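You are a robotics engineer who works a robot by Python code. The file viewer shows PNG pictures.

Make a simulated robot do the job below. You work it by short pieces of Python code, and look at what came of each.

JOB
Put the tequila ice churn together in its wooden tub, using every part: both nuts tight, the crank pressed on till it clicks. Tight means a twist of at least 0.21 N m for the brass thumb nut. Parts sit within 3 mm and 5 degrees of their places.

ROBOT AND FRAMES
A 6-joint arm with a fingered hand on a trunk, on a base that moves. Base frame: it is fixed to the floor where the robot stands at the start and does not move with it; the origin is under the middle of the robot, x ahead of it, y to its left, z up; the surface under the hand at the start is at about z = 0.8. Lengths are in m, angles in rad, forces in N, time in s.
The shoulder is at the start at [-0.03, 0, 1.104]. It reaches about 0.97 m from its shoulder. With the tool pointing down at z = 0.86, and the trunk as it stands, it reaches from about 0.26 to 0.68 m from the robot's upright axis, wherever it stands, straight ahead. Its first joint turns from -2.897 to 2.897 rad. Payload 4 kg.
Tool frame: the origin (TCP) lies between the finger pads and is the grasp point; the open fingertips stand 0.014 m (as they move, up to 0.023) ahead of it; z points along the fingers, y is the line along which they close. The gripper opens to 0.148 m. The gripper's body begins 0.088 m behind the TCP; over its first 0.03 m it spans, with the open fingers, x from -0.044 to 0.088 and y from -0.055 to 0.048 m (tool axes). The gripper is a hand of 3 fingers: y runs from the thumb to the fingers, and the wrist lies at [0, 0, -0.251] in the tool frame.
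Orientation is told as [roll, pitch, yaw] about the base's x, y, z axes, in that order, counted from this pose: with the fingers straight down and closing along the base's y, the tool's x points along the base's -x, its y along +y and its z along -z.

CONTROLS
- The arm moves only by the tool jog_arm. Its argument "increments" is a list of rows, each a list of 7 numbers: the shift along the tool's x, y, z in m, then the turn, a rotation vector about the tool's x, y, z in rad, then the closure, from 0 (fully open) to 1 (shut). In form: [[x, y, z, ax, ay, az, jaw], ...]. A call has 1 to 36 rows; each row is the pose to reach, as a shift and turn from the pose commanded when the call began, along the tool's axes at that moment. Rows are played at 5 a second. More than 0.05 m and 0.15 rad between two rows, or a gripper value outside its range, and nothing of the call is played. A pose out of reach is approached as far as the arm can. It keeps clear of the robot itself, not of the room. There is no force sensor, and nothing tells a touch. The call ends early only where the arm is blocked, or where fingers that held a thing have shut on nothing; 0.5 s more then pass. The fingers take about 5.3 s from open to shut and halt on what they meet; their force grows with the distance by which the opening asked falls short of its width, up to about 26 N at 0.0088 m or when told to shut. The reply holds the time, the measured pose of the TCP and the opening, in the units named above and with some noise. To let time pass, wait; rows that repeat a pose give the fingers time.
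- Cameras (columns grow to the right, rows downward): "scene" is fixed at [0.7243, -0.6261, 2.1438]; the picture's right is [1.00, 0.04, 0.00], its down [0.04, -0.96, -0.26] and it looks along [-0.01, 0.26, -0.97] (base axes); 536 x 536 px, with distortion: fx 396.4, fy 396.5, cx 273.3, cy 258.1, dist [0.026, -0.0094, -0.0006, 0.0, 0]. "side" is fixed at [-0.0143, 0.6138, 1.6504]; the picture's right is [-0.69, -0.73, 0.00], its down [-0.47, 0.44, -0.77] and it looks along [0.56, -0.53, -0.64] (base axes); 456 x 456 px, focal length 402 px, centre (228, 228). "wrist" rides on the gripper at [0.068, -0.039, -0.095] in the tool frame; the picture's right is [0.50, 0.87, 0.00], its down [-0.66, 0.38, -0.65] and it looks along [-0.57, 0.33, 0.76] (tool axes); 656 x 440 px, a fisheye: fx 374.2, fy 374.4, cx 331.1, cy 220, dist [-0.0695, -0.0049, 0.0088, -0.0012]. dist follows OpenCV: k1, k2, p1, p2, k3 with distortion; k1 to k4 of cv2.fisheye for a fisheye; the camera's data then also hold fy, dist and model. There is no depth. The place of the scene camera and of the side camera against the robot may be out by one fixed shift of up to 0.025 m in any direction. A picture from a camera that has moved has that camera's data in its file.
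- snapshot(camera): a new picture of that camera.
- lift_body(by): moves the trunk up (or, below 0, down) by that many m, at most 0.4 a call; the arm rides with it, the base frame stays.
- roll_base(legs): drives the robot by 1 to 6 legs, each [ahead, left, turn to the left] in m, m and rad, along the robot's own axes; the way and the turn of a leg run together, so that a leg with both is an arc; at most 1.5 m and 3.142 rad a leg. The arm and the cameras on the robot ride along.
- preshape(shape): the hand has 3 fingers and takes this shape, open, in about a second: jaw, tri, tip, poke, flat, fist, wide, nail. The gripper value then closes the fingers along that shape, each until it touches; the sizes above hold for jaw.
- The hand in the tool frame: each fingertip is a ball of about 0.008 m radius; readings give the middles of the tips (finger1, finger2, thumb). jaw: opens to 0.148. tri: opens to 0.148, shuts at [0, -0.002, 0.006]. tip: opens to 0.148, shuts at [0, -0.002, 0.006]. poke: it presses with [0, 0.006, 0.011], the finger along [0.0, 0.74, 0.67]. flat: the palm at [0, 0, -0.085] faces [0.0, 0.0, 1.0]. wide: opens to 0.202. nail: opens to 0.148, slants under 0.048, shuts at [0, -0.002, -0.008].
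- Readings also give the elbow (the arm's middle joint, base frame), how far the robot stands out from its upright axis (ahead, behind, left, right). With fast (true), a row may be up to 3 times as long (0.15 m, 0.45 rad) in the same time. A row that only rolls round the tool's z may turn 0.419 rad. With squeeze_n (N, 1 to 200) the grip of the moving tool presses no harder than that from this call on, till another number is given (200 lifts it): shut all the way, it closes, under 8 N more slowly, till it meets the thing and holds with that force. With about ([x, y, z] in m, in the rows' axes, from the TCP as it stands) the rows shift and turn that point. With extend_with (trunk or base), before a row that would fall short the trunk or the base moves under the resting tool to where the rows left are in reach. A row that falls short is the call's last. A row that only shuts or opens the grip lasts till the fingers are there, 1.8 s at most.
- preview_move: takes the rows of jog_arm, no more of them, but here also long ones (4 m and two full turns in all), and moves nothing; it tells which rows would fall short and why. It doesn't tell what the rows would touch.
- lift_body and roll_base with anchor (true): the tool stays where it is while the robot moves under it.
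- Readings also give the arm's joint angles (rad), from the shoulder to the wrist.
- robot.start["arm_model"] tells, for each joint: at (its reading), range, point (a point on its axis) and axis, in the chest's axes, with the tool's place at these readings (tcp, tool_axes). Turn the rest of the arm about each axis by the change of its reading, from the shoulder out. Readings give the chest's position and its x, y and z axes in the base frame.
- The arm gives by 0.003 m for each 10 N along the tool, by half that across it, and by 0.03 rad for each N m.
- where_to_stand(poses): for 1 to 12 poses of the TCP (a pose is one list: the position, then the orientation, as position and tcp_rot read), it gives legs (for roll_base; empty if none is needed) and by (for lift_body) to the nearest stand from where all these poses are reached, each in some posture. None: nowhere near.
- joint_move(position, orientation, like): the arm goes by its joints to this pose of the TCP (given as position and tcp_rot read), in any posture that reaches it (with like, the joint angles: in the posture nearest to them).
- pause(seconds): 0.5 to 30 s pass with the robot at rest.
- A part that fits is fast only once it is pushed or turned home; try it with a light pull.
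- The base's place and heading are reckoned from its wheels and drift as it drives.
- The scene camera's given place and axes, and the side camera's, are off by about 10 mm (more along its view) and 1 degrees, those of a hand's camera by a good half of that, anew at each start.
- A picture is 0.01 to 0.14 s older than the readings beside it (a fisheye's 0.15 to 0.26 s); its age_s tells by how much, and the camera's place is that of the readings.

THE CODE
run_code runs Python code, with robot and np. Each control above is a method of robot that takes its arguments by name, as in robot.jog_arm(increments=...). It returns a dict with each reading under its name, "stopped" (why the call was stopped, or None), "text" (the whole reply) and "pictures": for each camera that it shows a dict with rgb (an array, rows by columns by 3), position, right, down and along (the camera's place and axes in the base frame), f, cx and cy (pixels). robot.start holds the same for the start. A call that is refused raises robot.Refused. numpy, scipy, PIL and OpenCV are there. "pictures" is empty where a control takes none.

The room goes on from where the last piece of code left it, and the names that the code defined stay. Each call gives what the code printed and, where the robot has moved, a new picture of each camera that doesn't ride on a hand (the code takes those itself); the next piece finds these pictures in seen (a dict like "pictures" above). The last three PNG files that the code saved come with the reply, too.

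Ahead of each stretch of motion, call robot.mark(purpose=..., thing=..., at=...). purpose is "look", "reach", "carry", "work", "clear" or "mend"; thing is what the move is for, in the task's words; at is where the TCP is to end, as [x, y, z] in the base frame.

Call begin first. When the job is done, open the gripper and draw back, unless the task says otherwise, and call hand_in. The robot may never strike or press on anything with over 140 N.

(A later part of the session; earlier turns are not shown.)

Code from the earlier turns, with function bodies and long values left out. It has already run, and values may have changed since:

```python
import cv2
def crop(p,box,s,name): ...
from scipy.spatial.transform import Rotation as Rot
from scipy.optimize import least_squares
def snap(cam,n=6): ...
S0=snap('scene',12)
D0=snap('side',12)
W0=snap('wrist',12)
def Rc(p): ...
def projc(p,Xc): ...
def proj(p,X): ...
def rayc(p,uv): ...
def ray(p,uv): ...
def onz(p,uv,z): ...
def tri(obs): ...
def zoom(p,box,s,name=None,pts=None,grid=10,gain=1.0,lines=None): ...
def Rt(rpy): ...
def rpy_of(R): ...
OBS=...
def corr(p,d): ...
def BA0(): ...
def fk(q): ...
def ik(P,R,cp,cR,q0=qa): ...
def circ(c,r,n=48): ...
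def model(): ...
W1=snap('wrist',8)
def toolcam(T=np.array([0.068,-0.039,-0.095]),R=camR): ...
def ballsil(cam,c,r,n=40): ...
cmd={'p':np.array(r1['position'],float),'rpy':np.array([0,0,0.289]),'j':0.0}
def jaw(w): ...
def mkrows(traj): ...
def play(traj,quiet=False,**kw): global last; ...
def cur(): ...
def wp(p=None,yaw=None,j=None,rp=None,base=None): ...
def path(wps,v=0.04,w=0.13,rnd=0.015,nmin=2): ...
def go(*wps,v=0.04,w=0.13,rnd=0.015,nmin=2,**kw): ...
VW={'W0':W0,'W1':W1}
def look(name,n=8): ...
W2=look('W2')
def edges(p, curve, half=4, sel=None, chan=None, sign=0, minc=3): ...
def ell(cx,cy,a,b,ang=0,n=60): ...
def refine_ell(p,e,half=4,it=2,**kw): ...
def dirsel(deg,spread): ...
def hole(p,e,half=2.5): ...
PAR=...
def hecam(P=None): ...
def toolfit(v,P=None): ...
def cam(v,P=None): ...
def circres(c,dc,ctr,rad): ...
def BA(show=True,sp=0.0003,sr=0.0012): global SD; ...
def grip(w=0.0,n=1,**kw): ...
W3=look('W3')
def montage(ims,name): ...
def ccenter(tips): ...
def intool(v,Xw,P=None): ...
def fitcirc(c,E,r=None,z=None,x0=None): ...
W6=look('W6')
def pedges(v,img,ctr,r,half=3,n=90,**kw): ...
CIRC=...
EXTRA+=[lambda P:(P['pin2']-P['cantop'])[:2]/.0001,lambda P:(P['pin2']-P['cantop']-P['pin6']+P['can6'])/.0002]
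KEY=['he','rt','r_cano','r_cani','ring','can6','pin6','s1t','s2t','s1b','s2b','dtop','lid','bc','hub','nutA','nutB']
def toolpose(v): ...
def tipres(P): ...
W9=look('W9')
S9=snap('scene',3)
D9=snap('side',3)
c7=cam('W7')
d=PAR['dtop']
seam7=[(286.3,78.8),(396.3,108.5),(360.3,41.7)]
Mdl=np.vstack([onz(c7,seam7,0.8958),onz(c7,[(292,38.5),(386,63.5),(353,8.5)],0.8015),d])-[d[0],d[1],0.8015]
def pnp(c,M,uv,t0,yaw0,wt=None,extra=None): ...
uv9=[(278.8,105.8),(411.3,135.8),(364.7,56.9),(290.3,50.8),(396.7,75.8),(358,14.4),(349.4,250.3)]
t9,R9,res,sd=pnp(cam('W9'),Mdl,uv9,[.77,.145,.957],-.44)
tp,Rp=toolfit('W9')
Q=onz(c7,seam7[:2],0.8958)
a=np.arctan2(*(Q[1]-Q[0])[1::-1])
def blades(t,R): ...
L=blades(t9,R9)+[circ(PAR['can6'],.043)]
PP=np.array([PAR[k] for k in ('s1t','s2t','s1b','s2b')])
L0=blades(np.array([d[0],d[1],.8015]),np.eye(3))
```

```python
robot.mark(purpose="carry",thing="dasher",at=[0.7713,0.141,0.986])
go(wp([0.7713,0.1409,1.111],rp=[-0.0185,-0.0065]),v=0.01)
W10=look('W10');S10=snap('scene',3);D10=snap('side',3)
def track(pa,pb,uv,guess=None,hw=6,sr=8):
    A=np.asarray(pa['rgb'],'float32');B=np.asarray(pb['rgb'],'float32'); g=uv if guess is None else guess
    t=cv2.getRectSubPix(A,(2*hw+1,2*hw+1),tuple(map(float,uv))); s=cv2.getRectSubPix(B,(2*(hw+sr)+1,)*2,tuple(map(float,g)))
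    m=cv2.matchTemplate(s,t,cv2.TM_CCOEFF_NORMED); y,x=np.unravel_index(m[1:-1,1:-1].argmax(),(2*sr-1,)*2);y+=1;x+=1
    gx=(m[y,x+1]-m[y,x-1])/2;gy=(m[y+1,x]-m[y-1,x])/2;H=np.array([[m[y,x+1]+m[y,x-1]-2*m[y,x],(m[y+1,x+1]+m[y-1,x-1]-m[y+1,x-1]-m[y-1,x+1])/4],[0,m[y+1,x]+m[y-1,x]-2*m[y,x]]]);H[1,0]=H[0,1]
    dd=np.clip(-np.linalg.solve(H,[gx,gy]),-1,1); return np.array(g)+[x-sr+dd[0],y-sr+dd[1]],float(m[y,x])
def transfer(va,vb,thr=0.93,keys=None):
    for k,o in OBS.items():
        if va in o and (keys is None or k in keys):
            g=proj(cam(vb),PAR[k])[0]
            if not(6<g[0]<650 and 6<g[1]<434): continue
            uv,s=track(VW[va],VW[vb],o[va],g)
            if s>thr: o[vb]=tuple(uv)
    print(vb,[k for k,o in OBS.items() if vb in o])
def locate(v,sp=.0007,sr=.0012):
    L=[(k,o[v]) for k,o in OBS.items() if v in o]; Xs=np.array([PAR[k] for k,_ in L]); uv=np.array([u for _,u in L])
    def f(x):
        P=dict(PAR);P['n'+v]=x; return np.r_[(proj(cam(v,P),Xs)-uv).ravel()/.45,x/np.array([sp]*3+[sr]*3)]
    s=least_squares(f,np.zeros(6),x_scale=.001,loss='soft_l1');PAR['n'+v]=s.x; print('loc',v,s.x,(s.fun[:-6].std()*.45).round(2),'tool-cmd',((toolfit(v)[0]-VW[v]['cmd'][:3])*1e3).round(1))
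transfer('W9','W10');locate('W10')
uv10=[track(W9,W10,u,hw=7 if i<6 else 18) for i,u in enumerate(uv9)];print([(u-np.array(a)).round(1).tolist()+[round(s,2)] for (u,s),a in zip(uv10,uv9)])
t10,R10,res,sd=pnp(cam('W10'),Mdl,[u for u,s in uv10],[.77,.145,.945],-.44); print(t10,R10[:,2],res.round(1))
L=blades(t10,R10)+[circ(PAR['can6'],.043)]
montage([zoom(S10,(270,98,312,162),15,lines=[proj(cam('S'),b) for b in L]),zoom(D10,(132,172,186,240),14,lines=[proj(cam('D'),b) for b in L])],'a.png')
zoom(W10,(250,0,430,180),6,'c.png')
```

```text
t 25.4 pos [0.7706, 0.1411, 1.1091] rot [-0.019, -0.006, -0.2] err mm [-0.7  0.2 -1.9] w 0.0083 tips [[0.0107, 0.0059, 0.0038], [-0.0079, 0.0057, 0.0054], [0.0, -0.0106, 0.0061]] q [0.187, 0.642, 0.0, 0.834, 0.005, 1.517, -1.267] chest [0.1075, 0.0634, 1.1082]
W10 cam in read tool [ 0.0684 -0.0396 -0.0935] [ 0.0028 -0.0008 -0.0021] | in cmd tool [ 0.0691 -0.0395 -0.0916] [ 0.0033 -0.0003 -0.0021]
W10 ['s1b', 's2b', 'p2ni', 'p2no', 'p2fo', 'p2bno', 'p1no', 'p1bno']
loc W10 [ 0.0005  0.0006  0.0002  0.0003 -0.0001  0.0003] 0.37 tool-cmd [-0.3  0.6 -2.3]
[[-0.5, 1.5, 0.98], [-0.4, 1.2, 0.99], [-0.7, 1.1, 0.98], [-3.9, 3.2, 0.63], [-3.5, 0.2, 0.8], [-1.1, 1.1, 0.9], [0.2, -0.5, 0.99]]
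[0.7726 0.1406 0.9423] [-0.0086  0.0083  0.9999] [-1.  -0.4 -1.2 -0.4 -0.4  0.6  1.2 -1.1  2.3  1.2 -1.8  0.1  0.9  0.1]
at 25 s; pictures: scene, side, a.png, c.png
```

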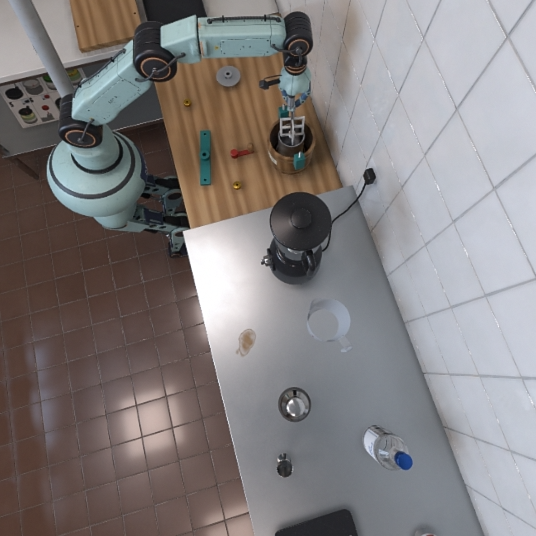

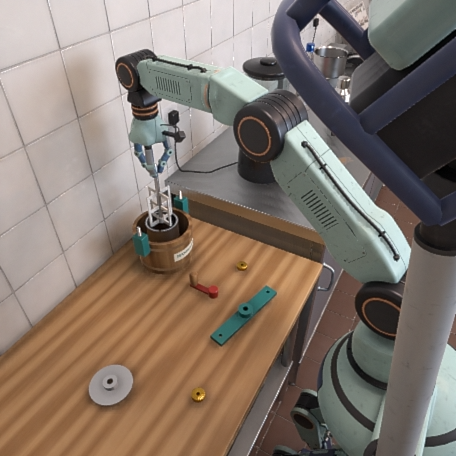

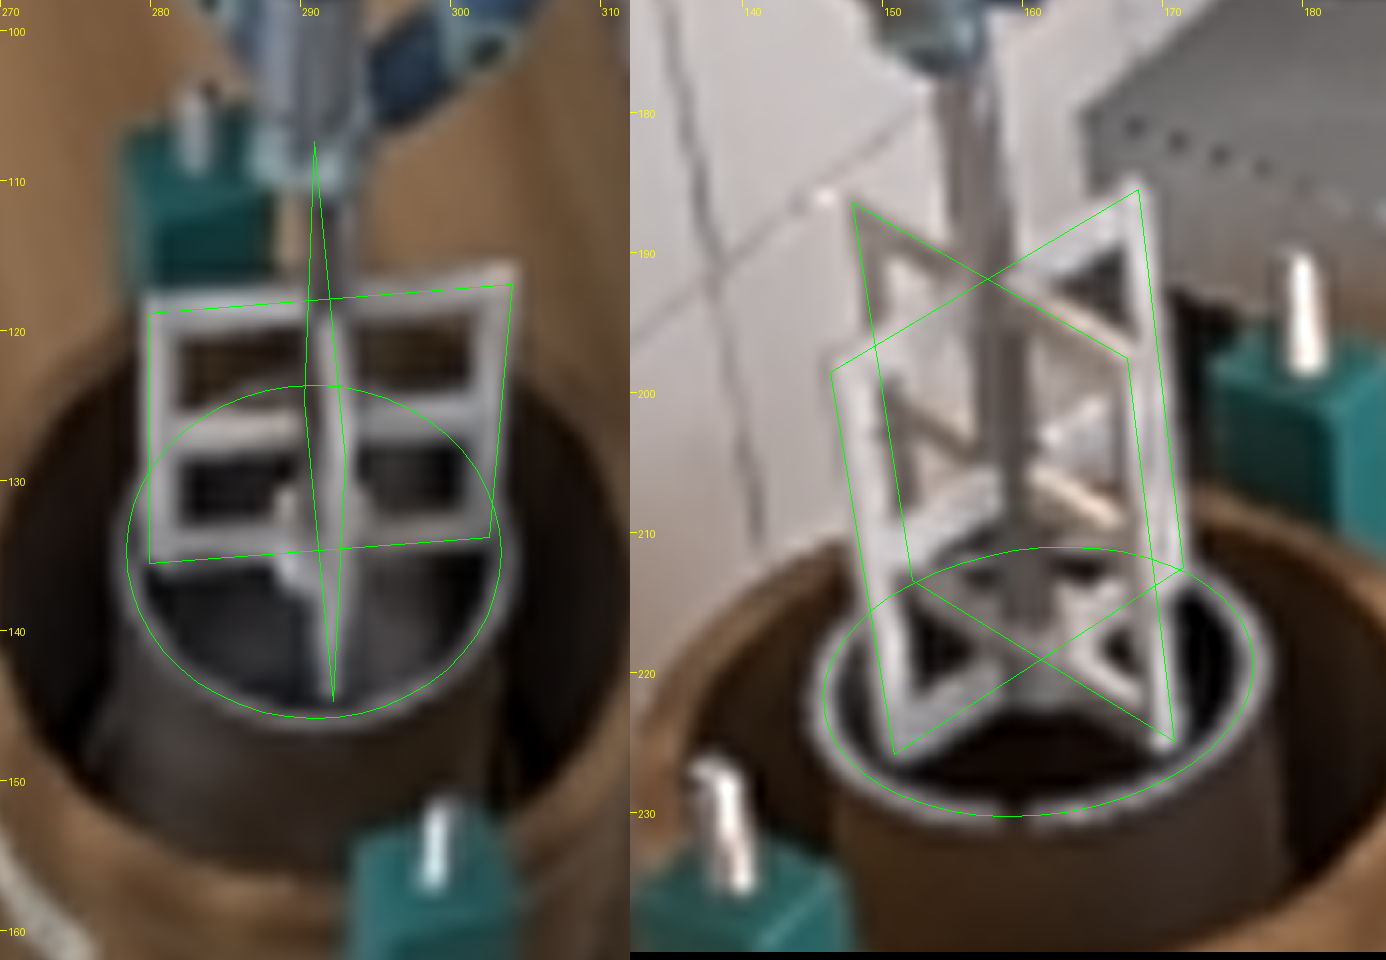

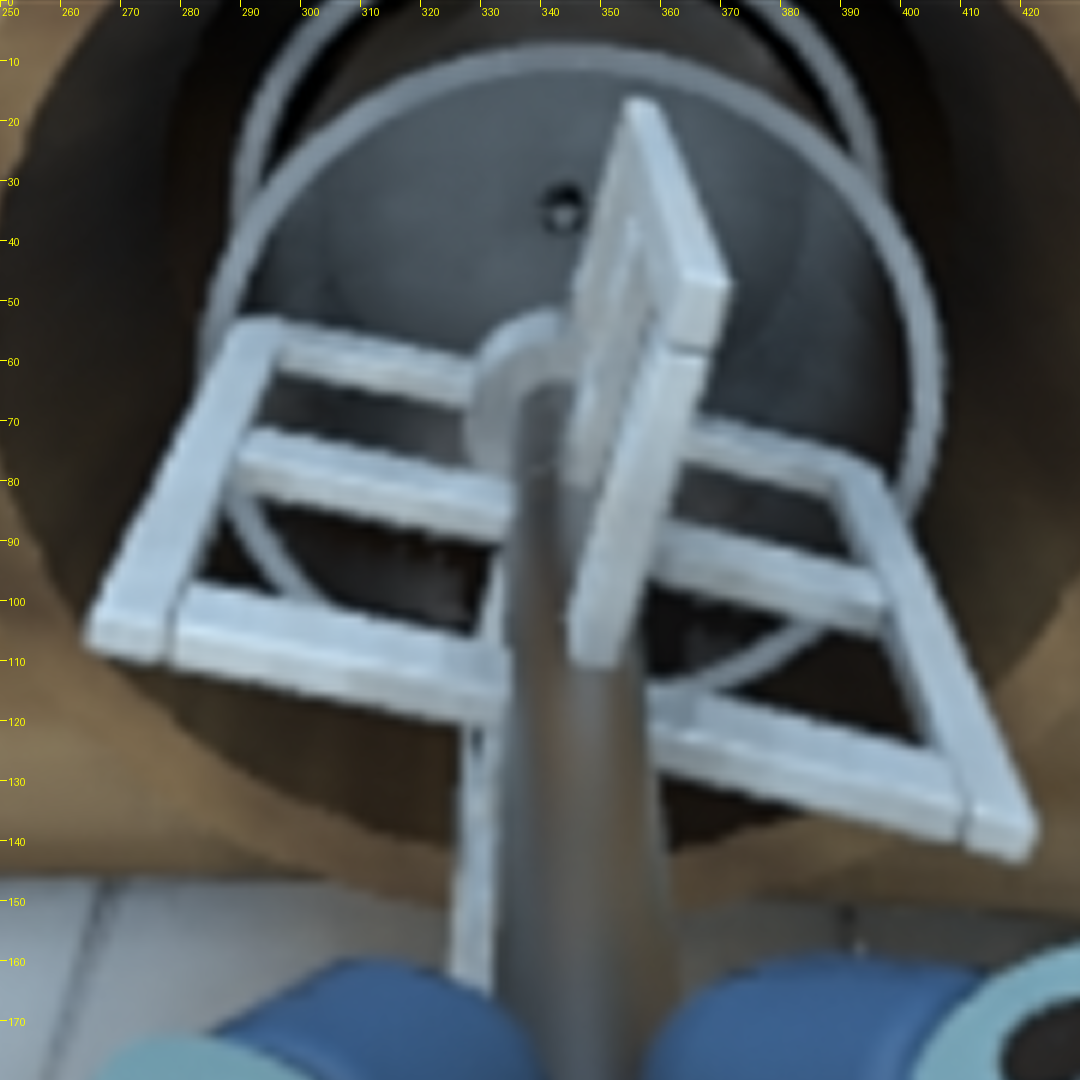

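```python
xy=[0.7711,0.1414]; rp=[-0.013,-0.003]
T=[wp([*xy,z],rp=rp) for z in (1.110,1.106,1.099,1.087,1.068,1.046,1.026,1.012,1.005,1.003)]
play(T)
W11=look('W11')
transfer('W10','W11',0.9);
E=pedges('W11',W11,PAR['can6'],.045,4,n=150,chan=(1,1,1),sign=-1,sel=lambda q,n:(90<q[1]<150)); f=fitcirc(cam('W11'),E,z=PAR['can6'][2],x0=[.771,.142,.045]);print('rim',f)
uv11=[track(W9,W11,u,hw=7 if i<6 else 18) for i,u in enumerate(uv9)];print([(u-np.array(a)).round(1).tolist()+[round(s,2)] for (u,s),a in zip(uv11,uv9)])
ii=[i for i in range(7) if uv11[i][1]>0.85]
if len(ii)>=3:
    t11,R11,res,sd=pnp(cam('W11'),Mdl[ii],[uv11[i][0] for i in ii],[.77,.145,.835],-.44); print(t11,R11[:,2],res.round(1),sd)
zoom(W11,(200,0,490,270),4,'c.png',pts=E,lines=[proj(cam('W11'),circ(PAR['can6'],.0413))])
```

```text
t 27.7 pos [0.7705, 0.1408, 1.0016] rot [-0.014, -0.006, -0.198] err mm [-0.6 -0.6 -1.4] w 0.0082 tips [[0.0107, 0.0059, 0.0038], [-0.0089, 0.0051, 0.0051], [0.0, -0.0106, 0.0061]] q [0.185, 0.674, 0.0, 1.084, 0.016, 1.234, -1.271] chest [0.1074, 0.0634, 1.1082]
W11 cam in read tool [ 0.0695 -0.0396 -0.094 ] [-0.0018  0.0007  0.0005] | in cmd tool [ 0.0701 -0.0404 -0.0924] [-0.0008 -0.0023 -0.0015]
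W11 ['s1b', 's2b', 'p2ni', 'p2bno']
rim (array([0.7703, 0.1414, 0.9392]), np.float64(0.04436116450630444), np.float64(0.15084084786569502))
[[6.0, 2.0, 0.81], [-0.5, 1.9, 0.84], [0.0, 6.0, 0.84], [0.2, -0.2, 0.8], [-5.0, 8.0, 0.71], [3.4, 7.8, 0.75], [0.0, 0.0, 1.0]]
at 28 s; pictures: scene, side, c.png
```

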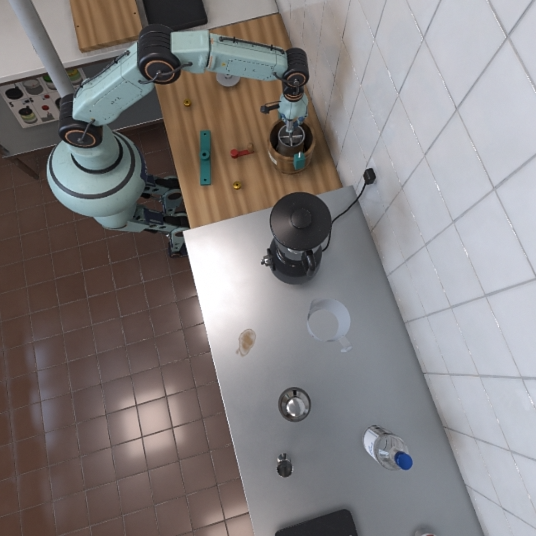

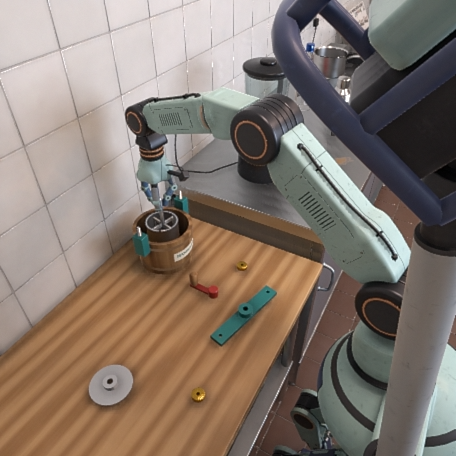

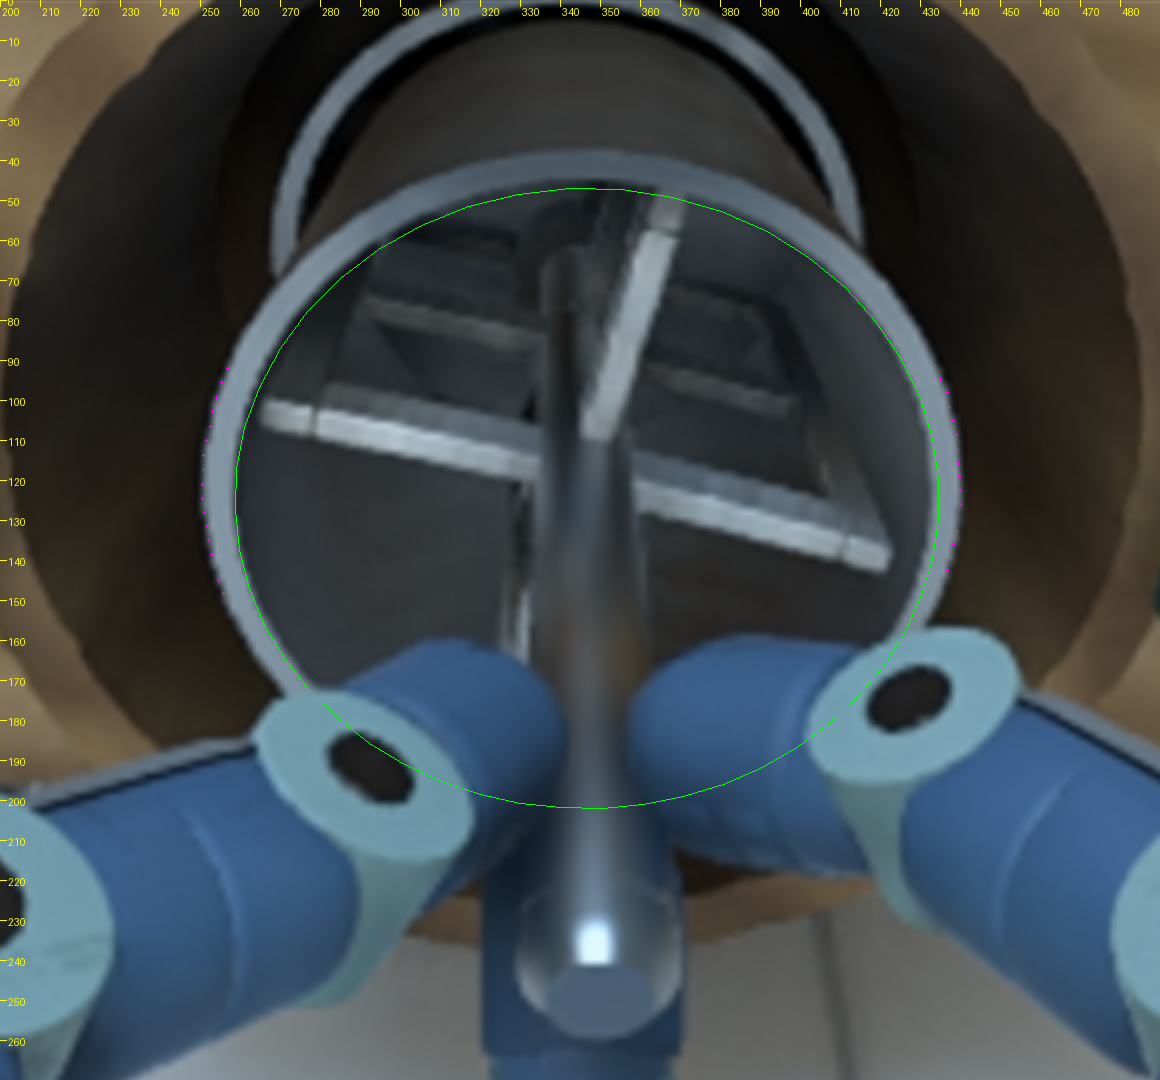

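```python
for o in OBS.values(): o.pop('W11',None)
def locate(v,sp=.001,sr=.0012,circs=()):
    L=[(k,o[v]) for k,o in OBS.items() if v in o]; Xs=np.array([PAR[k] for k,_ in L]); uv=np.array([u for _,u in L]); dcs=[rayc(W0,c[2]) for c in circs]
    def f(x):
        P=dict(PAR);P['n'+v]=x; c=cam(v,P); r=[(proj(c,Xs)-uv).ravel()/.45] if L else []
        r+=[circres(c,dc,cc[0],cc[1])/.3*np.sqrt(8/len(dc)) for cc,dc in zip(circs,dcs)]
        return np.concatenate(r+[x/np.array([sp]*3+[sr]*3)])
    s=least_squares(f,np.zeros(6),x_scale=.001,loss='soft_l1');PAR['n'+v]=s.x; print('loc',v,s.x,(s.fun[:-6].std()*.45).round(2),'tool-cmd',((toolfit(v)[0]-VW[v]['cmd'][:3])*1e3).round(1))
Eo=pedges('W11',W11,PAR['can6'],.045,3.5,n=150,chan=(1,1,1),sign=-1,sel=lambda q,n:(80<q[1]<150 or q[1]<55))
Ei=pedges('W11',W11,PAR['can6'],.0413,3.5,n=150,chan=(1,1,1),sign=1,sel=lambda q,n:(q[1]<150 and not 355<q[0]<380))
Erg=pedges('W11',W11,PAR['ring'],PAR['r_ring'][0],3,n=150,chan=(1,1,1),sign=-1,sel=lambda q,n:q[1]<55)
locate('W11',circs=[(PAR['can6'],PAR['r_cano'][0],Eo),(PAR['can6'],PAR['r_cani'][0],Ei),(PAR['ring'],PAR['r_ring'][0],Erg)])
t11,R11,res,sd=pnp(cam('W11'),Mdl[[0,1,2,6]],[(278.6,105.3),(410.6,136.6),(365,57.8),(349.4,250.3)],[.77,.145,.835],-.44); print(t11,R11[:,2],res.round(1),sd,'foot-pin',(t11-PAR['pin6'])*1e3)
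```

```text
loc W11 [ 0.0002  0.0006  0.002   0.0015  0.0005 -0.    ] 0.1 tool-cmd [-1.   0.   0.2]
[0.7702 0.1429 0.8367] [ 0.0012 -0.0066  1.    ] [-0.2  0.1  0.  -0.2  0.2  0.2 -0.  -0. ] [0.0004 0.0003 0.0006 0.0034 0.0037 0.0039] foot-pin [-1.2014  0.511   5.2122]
at 28 s; pictures: none, as the robot has not moved
```

```python
xy=[0.7717,0.1411]
play([wp([*xy,z]) for z in (1.001,0.998,0.994,0.990,0.987,0.985)])
W12=look('W12')
def canloc(v):
    p=VW[v]
    Eo=pedges(v,p,PAR['can6'],.045,4,n=150,chan=(1,1,1),sign=-1,sel=lambda q,n:(90<q[1]<150 or q[1]<62))
    Ei=pedges(v,p,PAR['can6'],.0413,4,n=150,chan=(1,1,1),sign=1,sel=lambda q,n:(q[1]<150 and not 355<q[0]<380 and not 95<q[1]<112))
    Erg=pedges(v,p,PAR['ring'],PAR['r_ring'][0],3,n=150,chan=(1,1,1),sign=-1,sel=lambda q,n:q[1]<50)
    locate(v,circs=[(PAR['can6'],PAR['r_cano'][0],Eo),(PAR['can6'],PAR['r_cani'][0],Ei),(PAR['ring'],PAR['r_ring'][0],Erg)])
canloc('W12')
u11=[(278.6,105.3),(410.6,136.6),(365,57.8),(349.4,250.3)]
uv=[track(W11,W12,u,hw=6 if i<3 else 18) for i,u in enumerate(u11)];print([(u-np.array(a)).round(1).tolist()+[round(s,2)] for (u,s),a in zip(uv,u11)])
t12,R12,res,sd=pnp(cam('W12'),Mdl[[0,1,2,6]],[u for u,s in uv],[.77,.145,.82],-.44); print(t12,R12[:,2],res.round(1),sd,'foot-pin',(t12-PAR['pin6'])*1e3)
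zoom(W12,(200,0,490,290),4,'c.png',lines=[proj(cam('W12'),circ(PAR['can6'],.0413))],gain=1.4)
zoom(W6,(260,20,430,130),6,'b.png',lines=[proj(cam('W6'),circ([*PAR['can6'][:2],0.820],.0413))],gain=1.6)
```

```text
t 29.1 pos [0.7707, 0.1428, 0.9873] rot [-0.01, -0.009, -0.198] err mm [-1.   1.7  2.3] w 0.0084 tips [[0.0094, 0.0061, 0.0052], [-0.0089, 0.0051, 0.0051], [-0.0002, -0.0106, 0.0047]] q [0.183, 0.689, 0.0, 1.1, 0.016, 1.199, -1.271] chest [0.1069, 0.0635, 1.1082]
W12 cam in read tool [ 0.0686 -0.0387 -0.0938] [ 0.0015  0.001  -0.0009] | in cmd tool [ 0.0704 -0.0377 -0.0956] [-0.0015 -0.005  -0.0029]
loc W12 [ 0.0004 -0.0013  0.0006  0.0001  0.0016 -0.    ] 0.11 tool-cmd [-0.8  0.7  2.4]
[[-0.7, 0.1, 0.96], [-4.0, -0.7, 0.97], [-2.7, 8.0, 0.87], [0.1, 1.1, 1.0]]
[0.7719 0.1408 0.8129] [0.043  0.0252 0.9988] [ 1.4  1.6 -1.8  0.6  0.7 -2.5 -0.2  0.2] [0.0004 0.0003 0.0006 0.004  0.0041 0.0042] foot-pin [  0.413   -1.526  -18.6428]
at 29 s; pictures: scene, side, c.png, b.png
```

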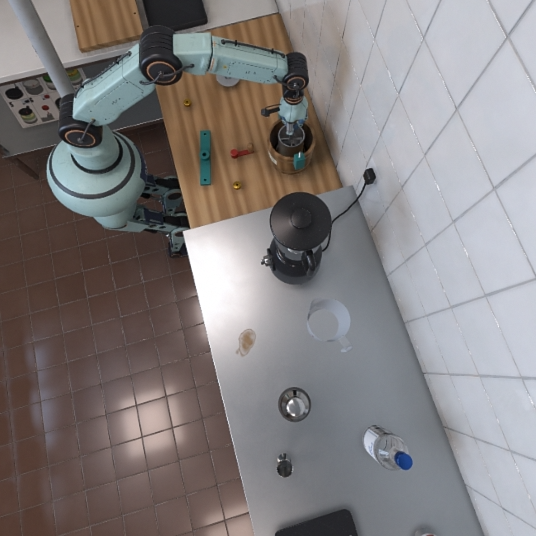

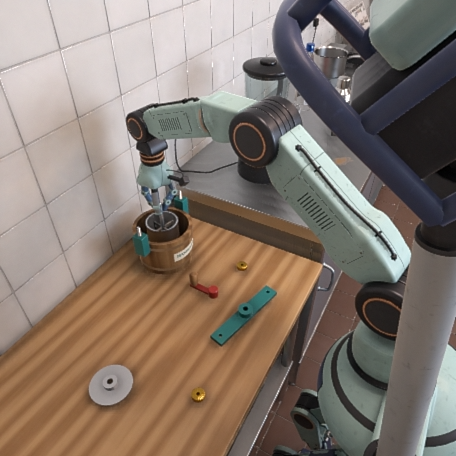

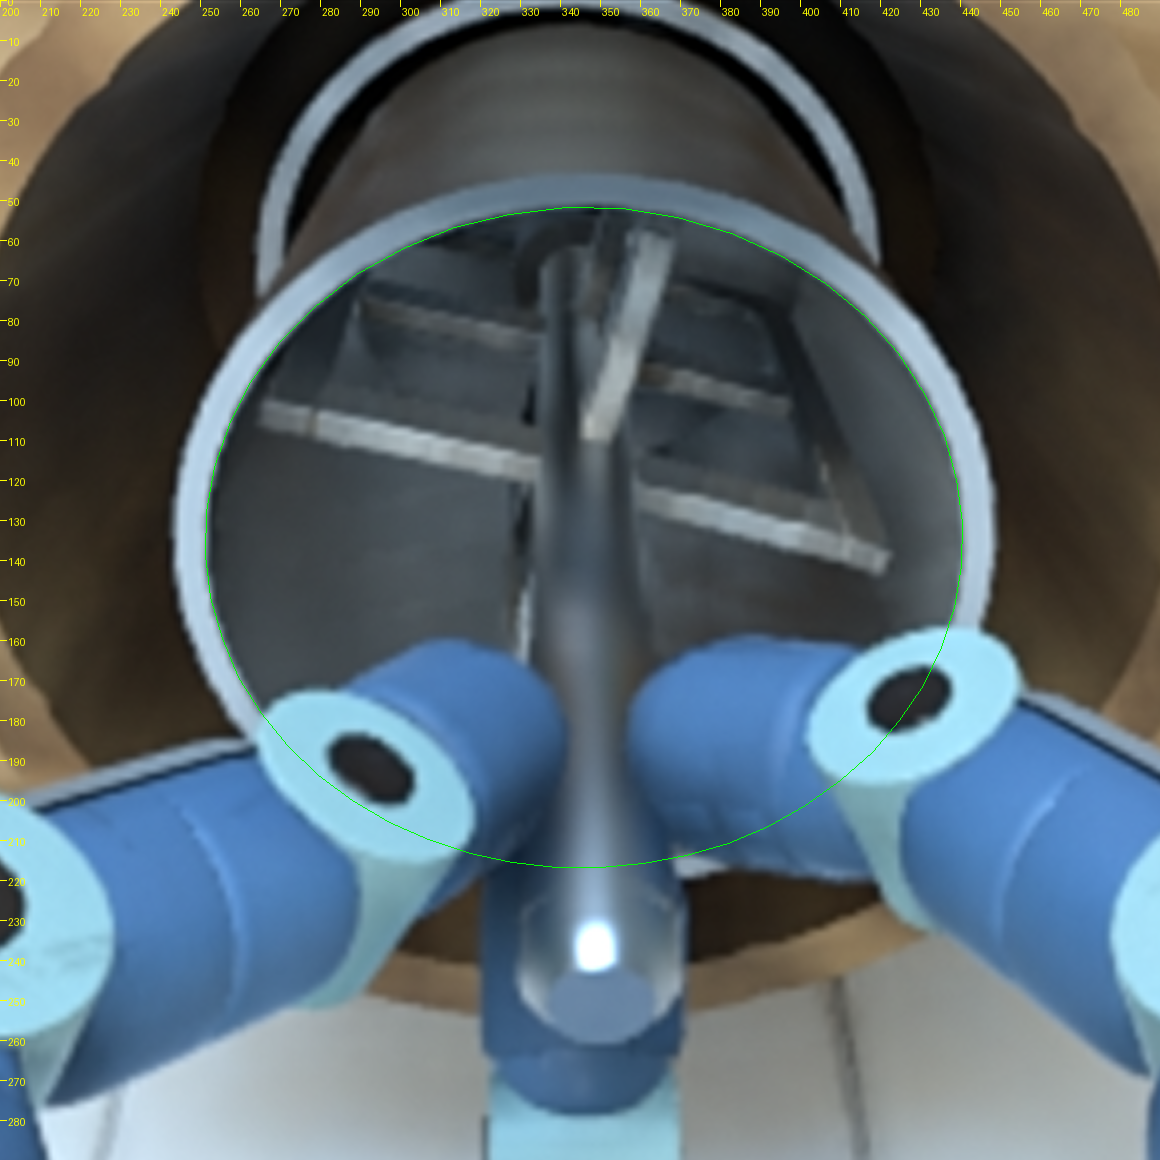

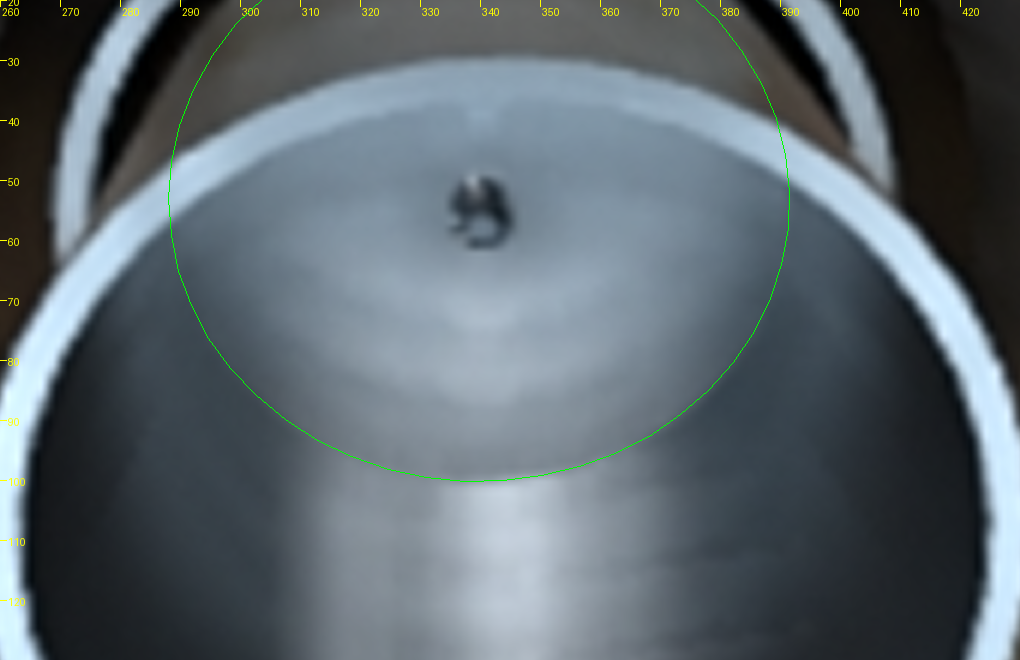

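```python
def release_then(w,wps,**kw):
    j0=cmd['j']; T0=[wp(j=jaw(w))]; cmd['j']=jaw(w); T1=path(wps(),**kw); cmd['j']=j0
    return play(np.vstack([T0,T1]))
robot.mark(purpose="clear",thing="dasher",at=[0.7714,0.1415,1.04])
release_then(0.032,lambda:[wp([0.7714,0.1415,1.04],rp=[0,0],j=jaw(0.036))],v=0.03)
W13=look('W13')
l=PAR['lid']
robot.mark(purpose="reach",thing="lid",at=[l[0],l[1],0.825])
go(wp([0.73,0.20,1.04],-0.1),wp([0.57,0.425,0.96],0.35,jaw(0.052)),wp([l[0],l[1],0.89],0.45,jaw(0.055)),wp([l[0],l[1],0.865],0.45,jaw(0.055)),rnd=0.02)
W14=look('W14')
zoom(W13,(0,0,656,440),2,'b.png',grid=20,pts=proj(cam('W13'),np.array([PAR[k] for k in OBS]+[[*PAR['can6'][:2],1.003]])))
zoom(W14,(0,0,656,440),2,'c.png',grid=20,pts=proj(cam('W14'),np.array([PAR[k] for k in OBS])))
```

```text
t 31.4 pos [0.7703, 0.1422, 1.0393] rot [-0.003, -0.006, -0.199] err mm [-1.1  0.7 -0.7] w 0.0363 tips [[0.0223, 0.0123, 0.0058], [-0.0223, 0.013, 0.0047], [-0.0003, -0.0263, 0.0057]] q [0.188, 0.651, 0.0, 1.019, 0.024, 1.319, -1.276] chest [0.1074, 0.0634, 1.1082]
W13 cam in read tool [ 0.0684 -0.0387 -0.093 ] [ 0.0001  0.0021 -0.0004] | in cmd tool [ 0.0702 -0.038  -0.092 ] [ 0.003  -0.0039 -0.0013]
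t 34.8 pos [0.5219, 0.4874, 0.8623] rot [0.0, -0.001, 0.446] err mm [-0.2  0.7 -2.7] w 0.0549 tips [[0.0308, 0.0175, 0.0054], [-0.0308, 0.0179, 0.0063], [-0.0001, -0.0352, 0.0058]] q [-0.538, 0.684, 0.0, 1.553, -0.112, 0.777, -1.117] chest [0.1074, 0.0634, 1.1082]
W14 cam in read tool [ 0.0686 -0.0372 -0.0943] [ 0.0017  0.0001 -0.0018] | in cmd tool [ 0.0687 -0.0363 -0.0915] [ 0.0017 -0.0008  0.0022]
at 35 s; pictures: scene, side, b.png, c.png
```

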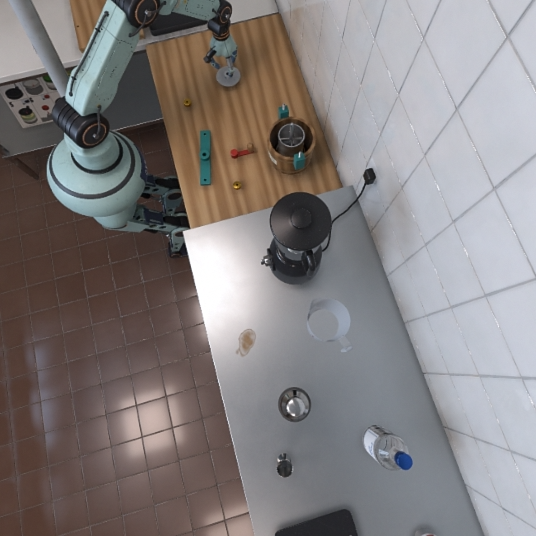

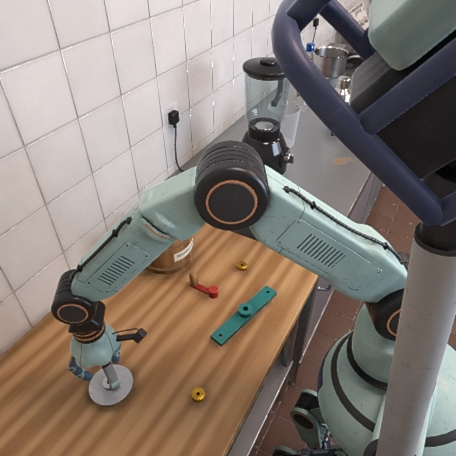

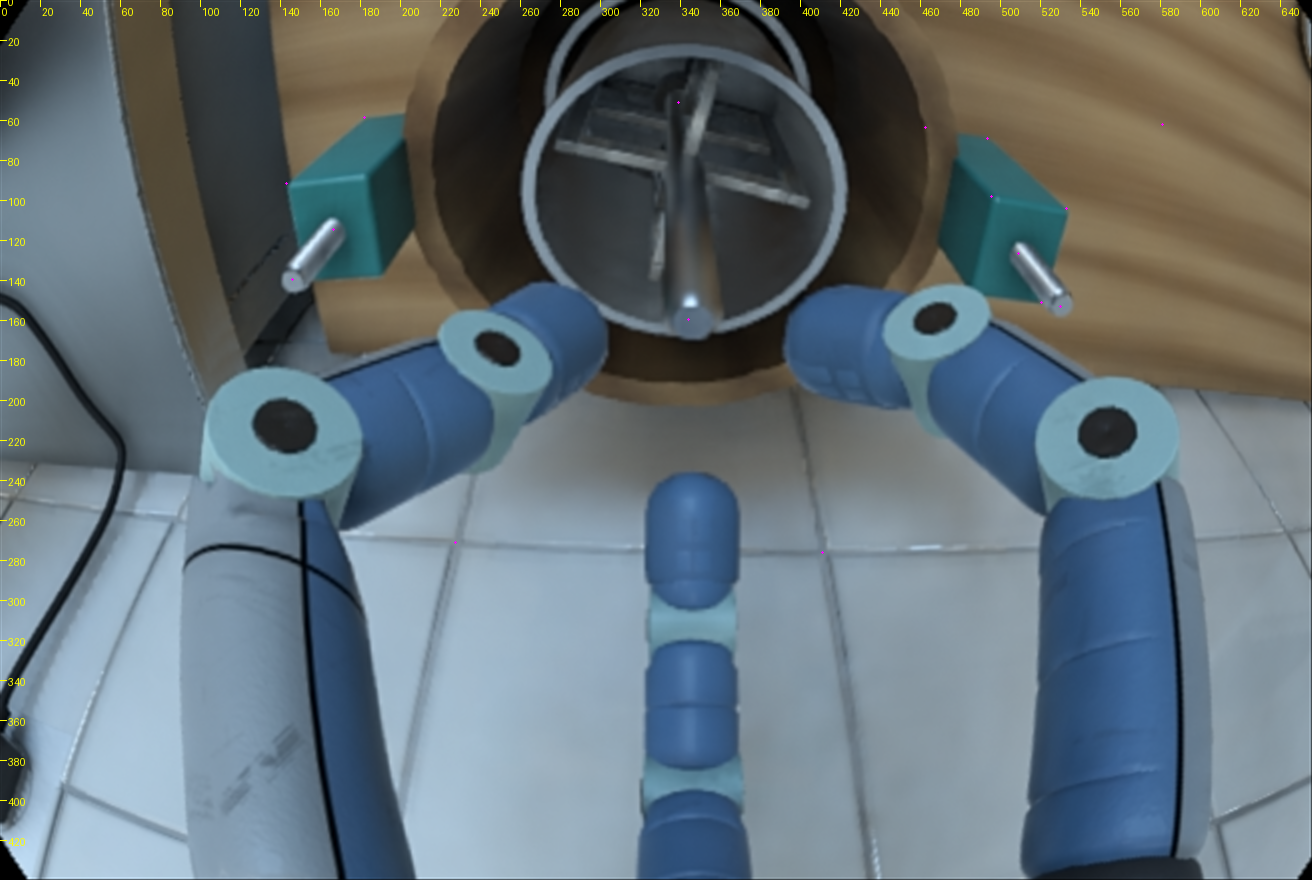

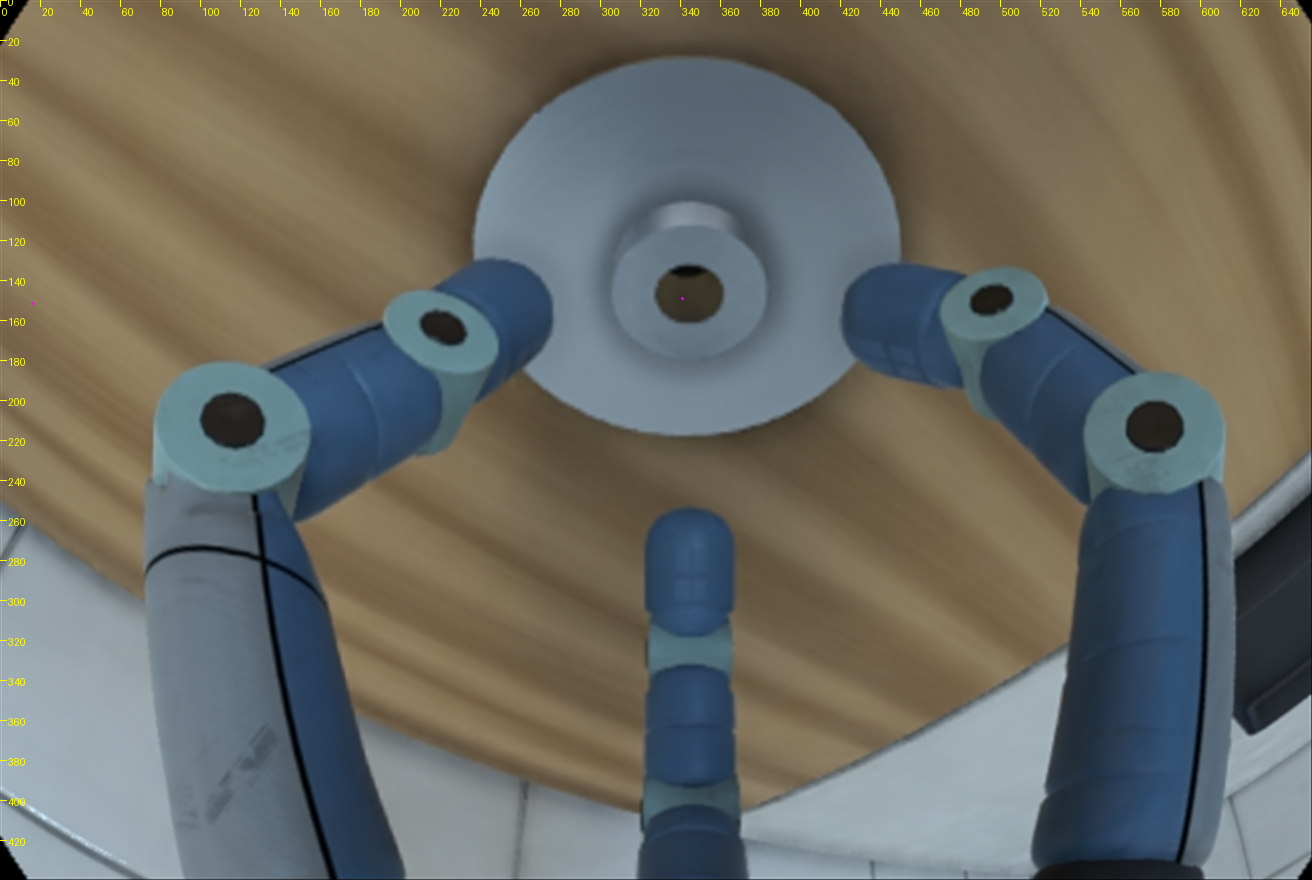

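```python
Eh14,e=refine_ell(W14,(344.6,147,17,14.5),2.5,chan=(1,1,1),sign=1);print(e)
Ek14,e=refine_ell(W14,(344.8,145.6,38.7,33),2.5,minc=1.2);print(e)
Ed14,e=refine_ell(W14,(343.5,123,107,95),3,sel=lambda q,n:not 122<q[1]<190,chan=(1,0,-1),sign=1);print(e)
PAR.update(ldisc=PAR['lid']-[0,0,.012],r_ld=np.array([.047]),r_lk=np.array([.016]),r_lh=np.array([.007]))
Ed2=pedges('W2',W2,PAR['ldisc'],.0475,3,chan=(1,0,-1),sign=1,sel=lambda q,n:q[1]<90)
Ed3=pedges('W3',W3,PAR['ldisc'],.0475,3,chan=(1,0,-1),sign=1,sel=lambda q,n:q[0]>590)
Ed1=pedges('W1',W1,PAR['ldisc'],.0475,3,chan=(1,0,-1),sign=1,sel=lambda q,n:q[1]>192)
CIRC+=[('W14','lid','r_lh',Eh14),('W14','lid','r_lk',Ek14),('W14','ldisc','r_ld',Ed14[Ed14[:,1]>60]),('W2','ldisc','r_ld',Ed2[Ed2[:,0]>535]),('W3','ldisc','r_ld',Ed3),('W1','ldisc','r_ld',Ed1)]
EXTRA.append(lambda P:(P['lid']-P['ldisc'])[:2]/.0001)
montage([zoom(W13,(135,52,210,152),7),zoom(W13,(467,62,542,162),7),zoom(W13,(325,140,365,180),8)],'a.png')
transfer('W6','W13',0.9,keys=['tA','tB','p1no','p1bno','p2bno']); transfer('W4','W13',0.93,keys=['p2no','p2ni']); transfer('W9','W13',0.9,keys=['s1b','s2b'])
CIRC+=[('W13','can6','r_cani',pedges('W13',W13,PAR['can6'],.0413,3,n=120,chan=(1,1,1),sign=1,sel=lambda q,n:q[1]<138 and not 340<q[0]<365)),('W13','can6','r_cano',pedges('W13',W13,PAR['can6'],.045,3,n=120,chan=(1,1,1),sign=-1,sel=lambda q,n:q[1]<138 and not 40<q[1]<60))]
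BA(KEY+['ldisc','r_ld','r_lk','r_lh','nW13','nW14'],sp=.0006,sr=.001)
print(intool('W14',PAR['lid']),toolfit('W14')[0]-cmd['p'])
c=cam('W14')
zoom(W14,(230,15,460,225),5,'b.png',lines=[proj(c,circ(PAR['ldisc'],PAR['r_lk'][0])),proj(c,circ(PAR['ldisc'],PAR['r_ld'][0]))],pts=np.vstack([Eh14,Ek14,Ed14]))
```

```text
(344.49169921875, 146.91128540039062, 14.601547241210938, 17.233787536621094, 89.31207275390625)
(344.4328918457031, 145.5936737060547, 33.3715934753418, 38.831214904785156, 87.02031707763672)
(343.2181091308594, 123.40882110595703, 94.45207214355469, 106.86363220214844, 89.10247802734375)
W13 ['p2bno', 'p1no', 'p1bno']
W13 ['p2ni', 'p2no', 'p2bno', 'p1no', 'p1bno']
W13 ['s1b', 's2b', 'p2ni', 'p2no', 'p2bno', 'p1no', 'p1bno']
cost 122.0
D rms 0.25 {}
S rms 0.16 {}
W0 rms 0.31 {'dtop': [0.2, 1.2]}
W1 rms 0.22 {}
W10 rms 0.3 {}
W13 rms 0.35 {}
W2 rms 0.17 {}
W3 rms 0.13 {}
W4 rms 0.16 {}
W5 rms 0.27 {}
W6 rms 0.3 {}
W7 rms 0.3 {}
W8 rms 0.17 {}
W9 rms 0.29 {}
circ W2 cantop 0.04 0.38
he [-0.0053 -0.0005  0.0026  0.0011 -0.0013 -0.0027] +- [0.2 0.5 0.8 1.  1.  0.9]
rt [0.0091] +- [0.3]
r_cano [0.045] +- [0.1]
r_cani [0.0414] +- [0.1]
ring [0.771  0.1415 0.8318] +- [0.5 0.4 1.2]
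can6 [0.7713 0.1424 0.9392] +- [0.5 0.3 0.9]
pin6 [0.7713 0.1423 0.8313] +- [0.5 0.4 1.4]
s1t [0.7987 0.0507 0.9848] +- [0.5 0.4 0.9]
s2t [0.7434 0.2327 0.9849] +- [0.5 0.4 0.9]
s1b [0.7985 0.0506 0.9562] +- [0.5 0.4 0.9]
s2b [0.7434 0.2324 0.9563] +- [0.5 0.4 0.9]
dtop [0.5399 0.325  0.9834] +- [0.7 0.7 1.3]
lid [0.5216 0.4873 0.8206] +- [0.5 0.6 1. ]
bc [0.4506 0.1288 0.8261] +- [0.6 0.5 1.4]
hub [0.5606 0.1413 0.8204] +- [0.7 0.5 1.4]
nutA [0.5761 0.0142 0.8142] +- [0.9 0.7 1.2]
nutB [0.3667 0.3627 0.8142] +- [0.6 0.7 1.2]
ldisc [0.5216 0.4873 0.8089] +- [0.5 0.6 1.1]
r_ld [0.0483] +- [0.2]
r_lk [0.0161] +- [0.1]
r_lh [0.0071] +- [0.1]
nW13 [ 0.0003 -0.0004 -0.0005  0.0006  0.0001 -0.0006] +- [0.3 0.3 0.3 1.  1.  0.9]
nW14 [ 0.0007 -0.0003  0.0011 -0.0002 -0.0002  0.    ] +- [0.4 0.4 0.4 1.  1.  1. ]
[ 0.0007 -0.0004  0.0425] [-0.0001  0.0012 -0.0019]
at 35 s; pictures: a.png, b.png
```

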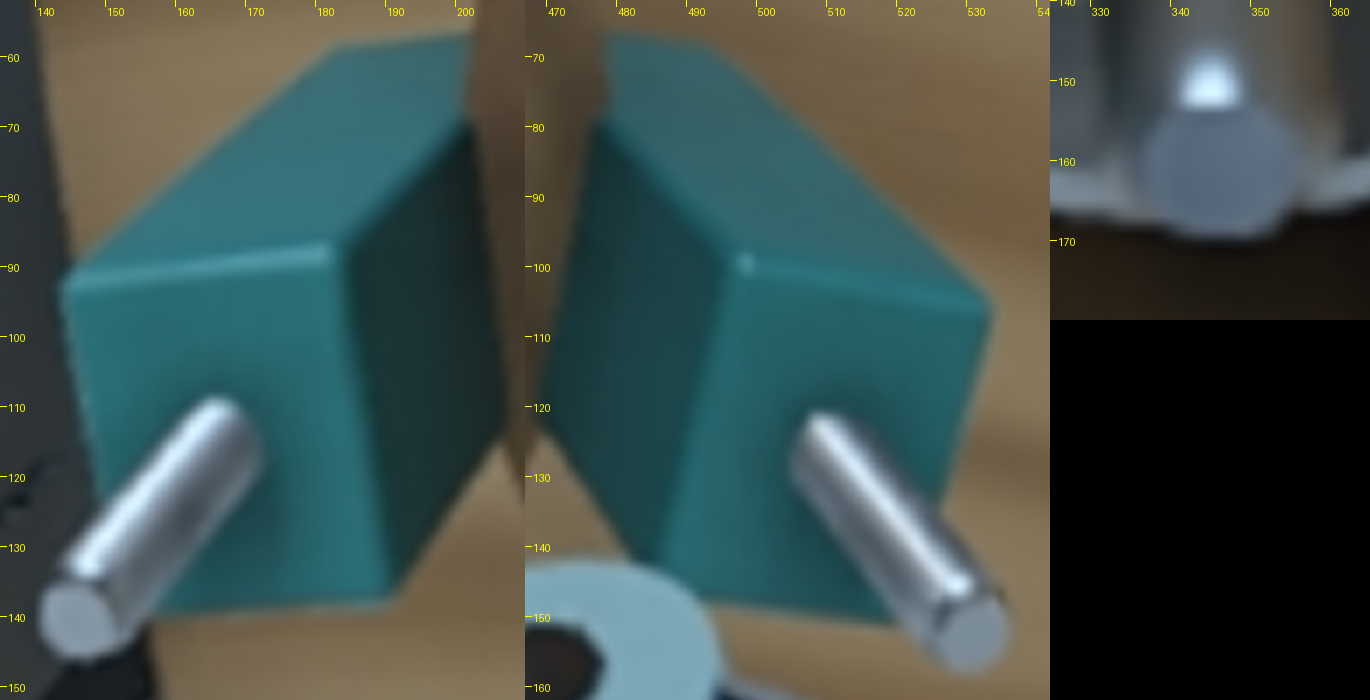

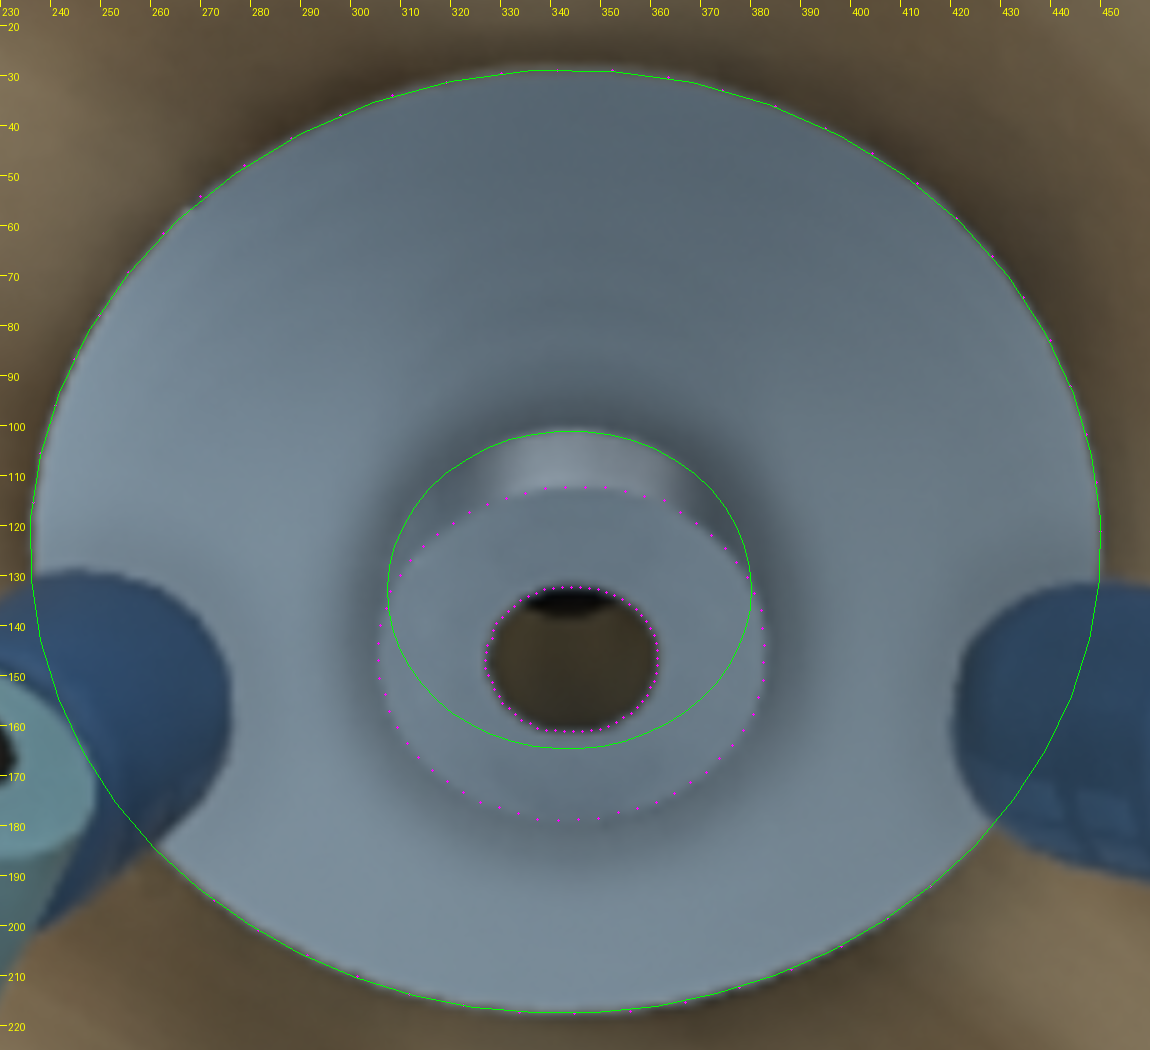

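```python
for k,uv in dict(s1t=(146.1,140.7),s1b=(166.7,114.7),s2t=(530.9,152.4),s2b=(510.2,126.5)).items(): OBS[k]['W13']=uv
l=PAR['lid']
robot.mark(purpose="reach",thing="lid",at=[l[0],l[1],0.8235])
go(wp([l[0],l[1]-.0005,0.835],j=jaw(0.044)),wp([l[0],l[1]-.0005,0.8252],j=jaw(0.042)),v=0.015,rnd=.004)
grip(0,squeeze_n=10)
W15=look('W15')
Ek,e=refine_ell(W15,(347,206,48,38),5,minc=1.2);print(e)
zoom(W15,(0,0,656,440),2,'c.png',grid=20,lines=[proj(cam('W15'),circ(PAR['lid'],.0161)),proj(cam('W15'),circ(PAR['ldisc'],.0483))])
```

```text
t 36.1 pos [0.5215, 0.4869, 0.8262] rot [0.001, -0.003, 0.446] err mm [-0.1  0.1  1. ] w 0.0415 tips [[0.0253, 0.0154, 0.006], [-0.0255, 0.0146, 0.0059], [0.0001, -0.0292, 0.0068]] q [-0.532, 0.749, 0.0, 1.552, -0.117, 0.712, -1.114] chest [0.1071, 0.0631, 1.1082]
t 37.5 pos [0.5208, 0.4867, 0.8259] rot [-0.003, -0.002, 0.447] err mm [-0.8 -0.1  0.7] w 0.0265 tips [[0.0176, 0.0109, 0.0052], [-0.0172, 0.0098, 0.0045], [-0.0004, -0.0215, 0.0059]] q [-0.532, 0.749, 0.0, 1.552, -0.122, 0.714, -1.108] chest [0.1072, 0.063, 1.1081]
W15 cam in read tool [ 0.0683 -0.0392 -0.095 ] [ 0.0007 -0.0003 -0.0005] | in cmd tool [ 0.0693 -0.0385 -0.0957] [ 0.0037 -0.0023  0.0025]
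(347.3865661621094, 204.03614807128906, 37.98687744140625, 47.32182312011719, 86.49360656738281)
at 38 s; pictures: scene, side, c.png
```

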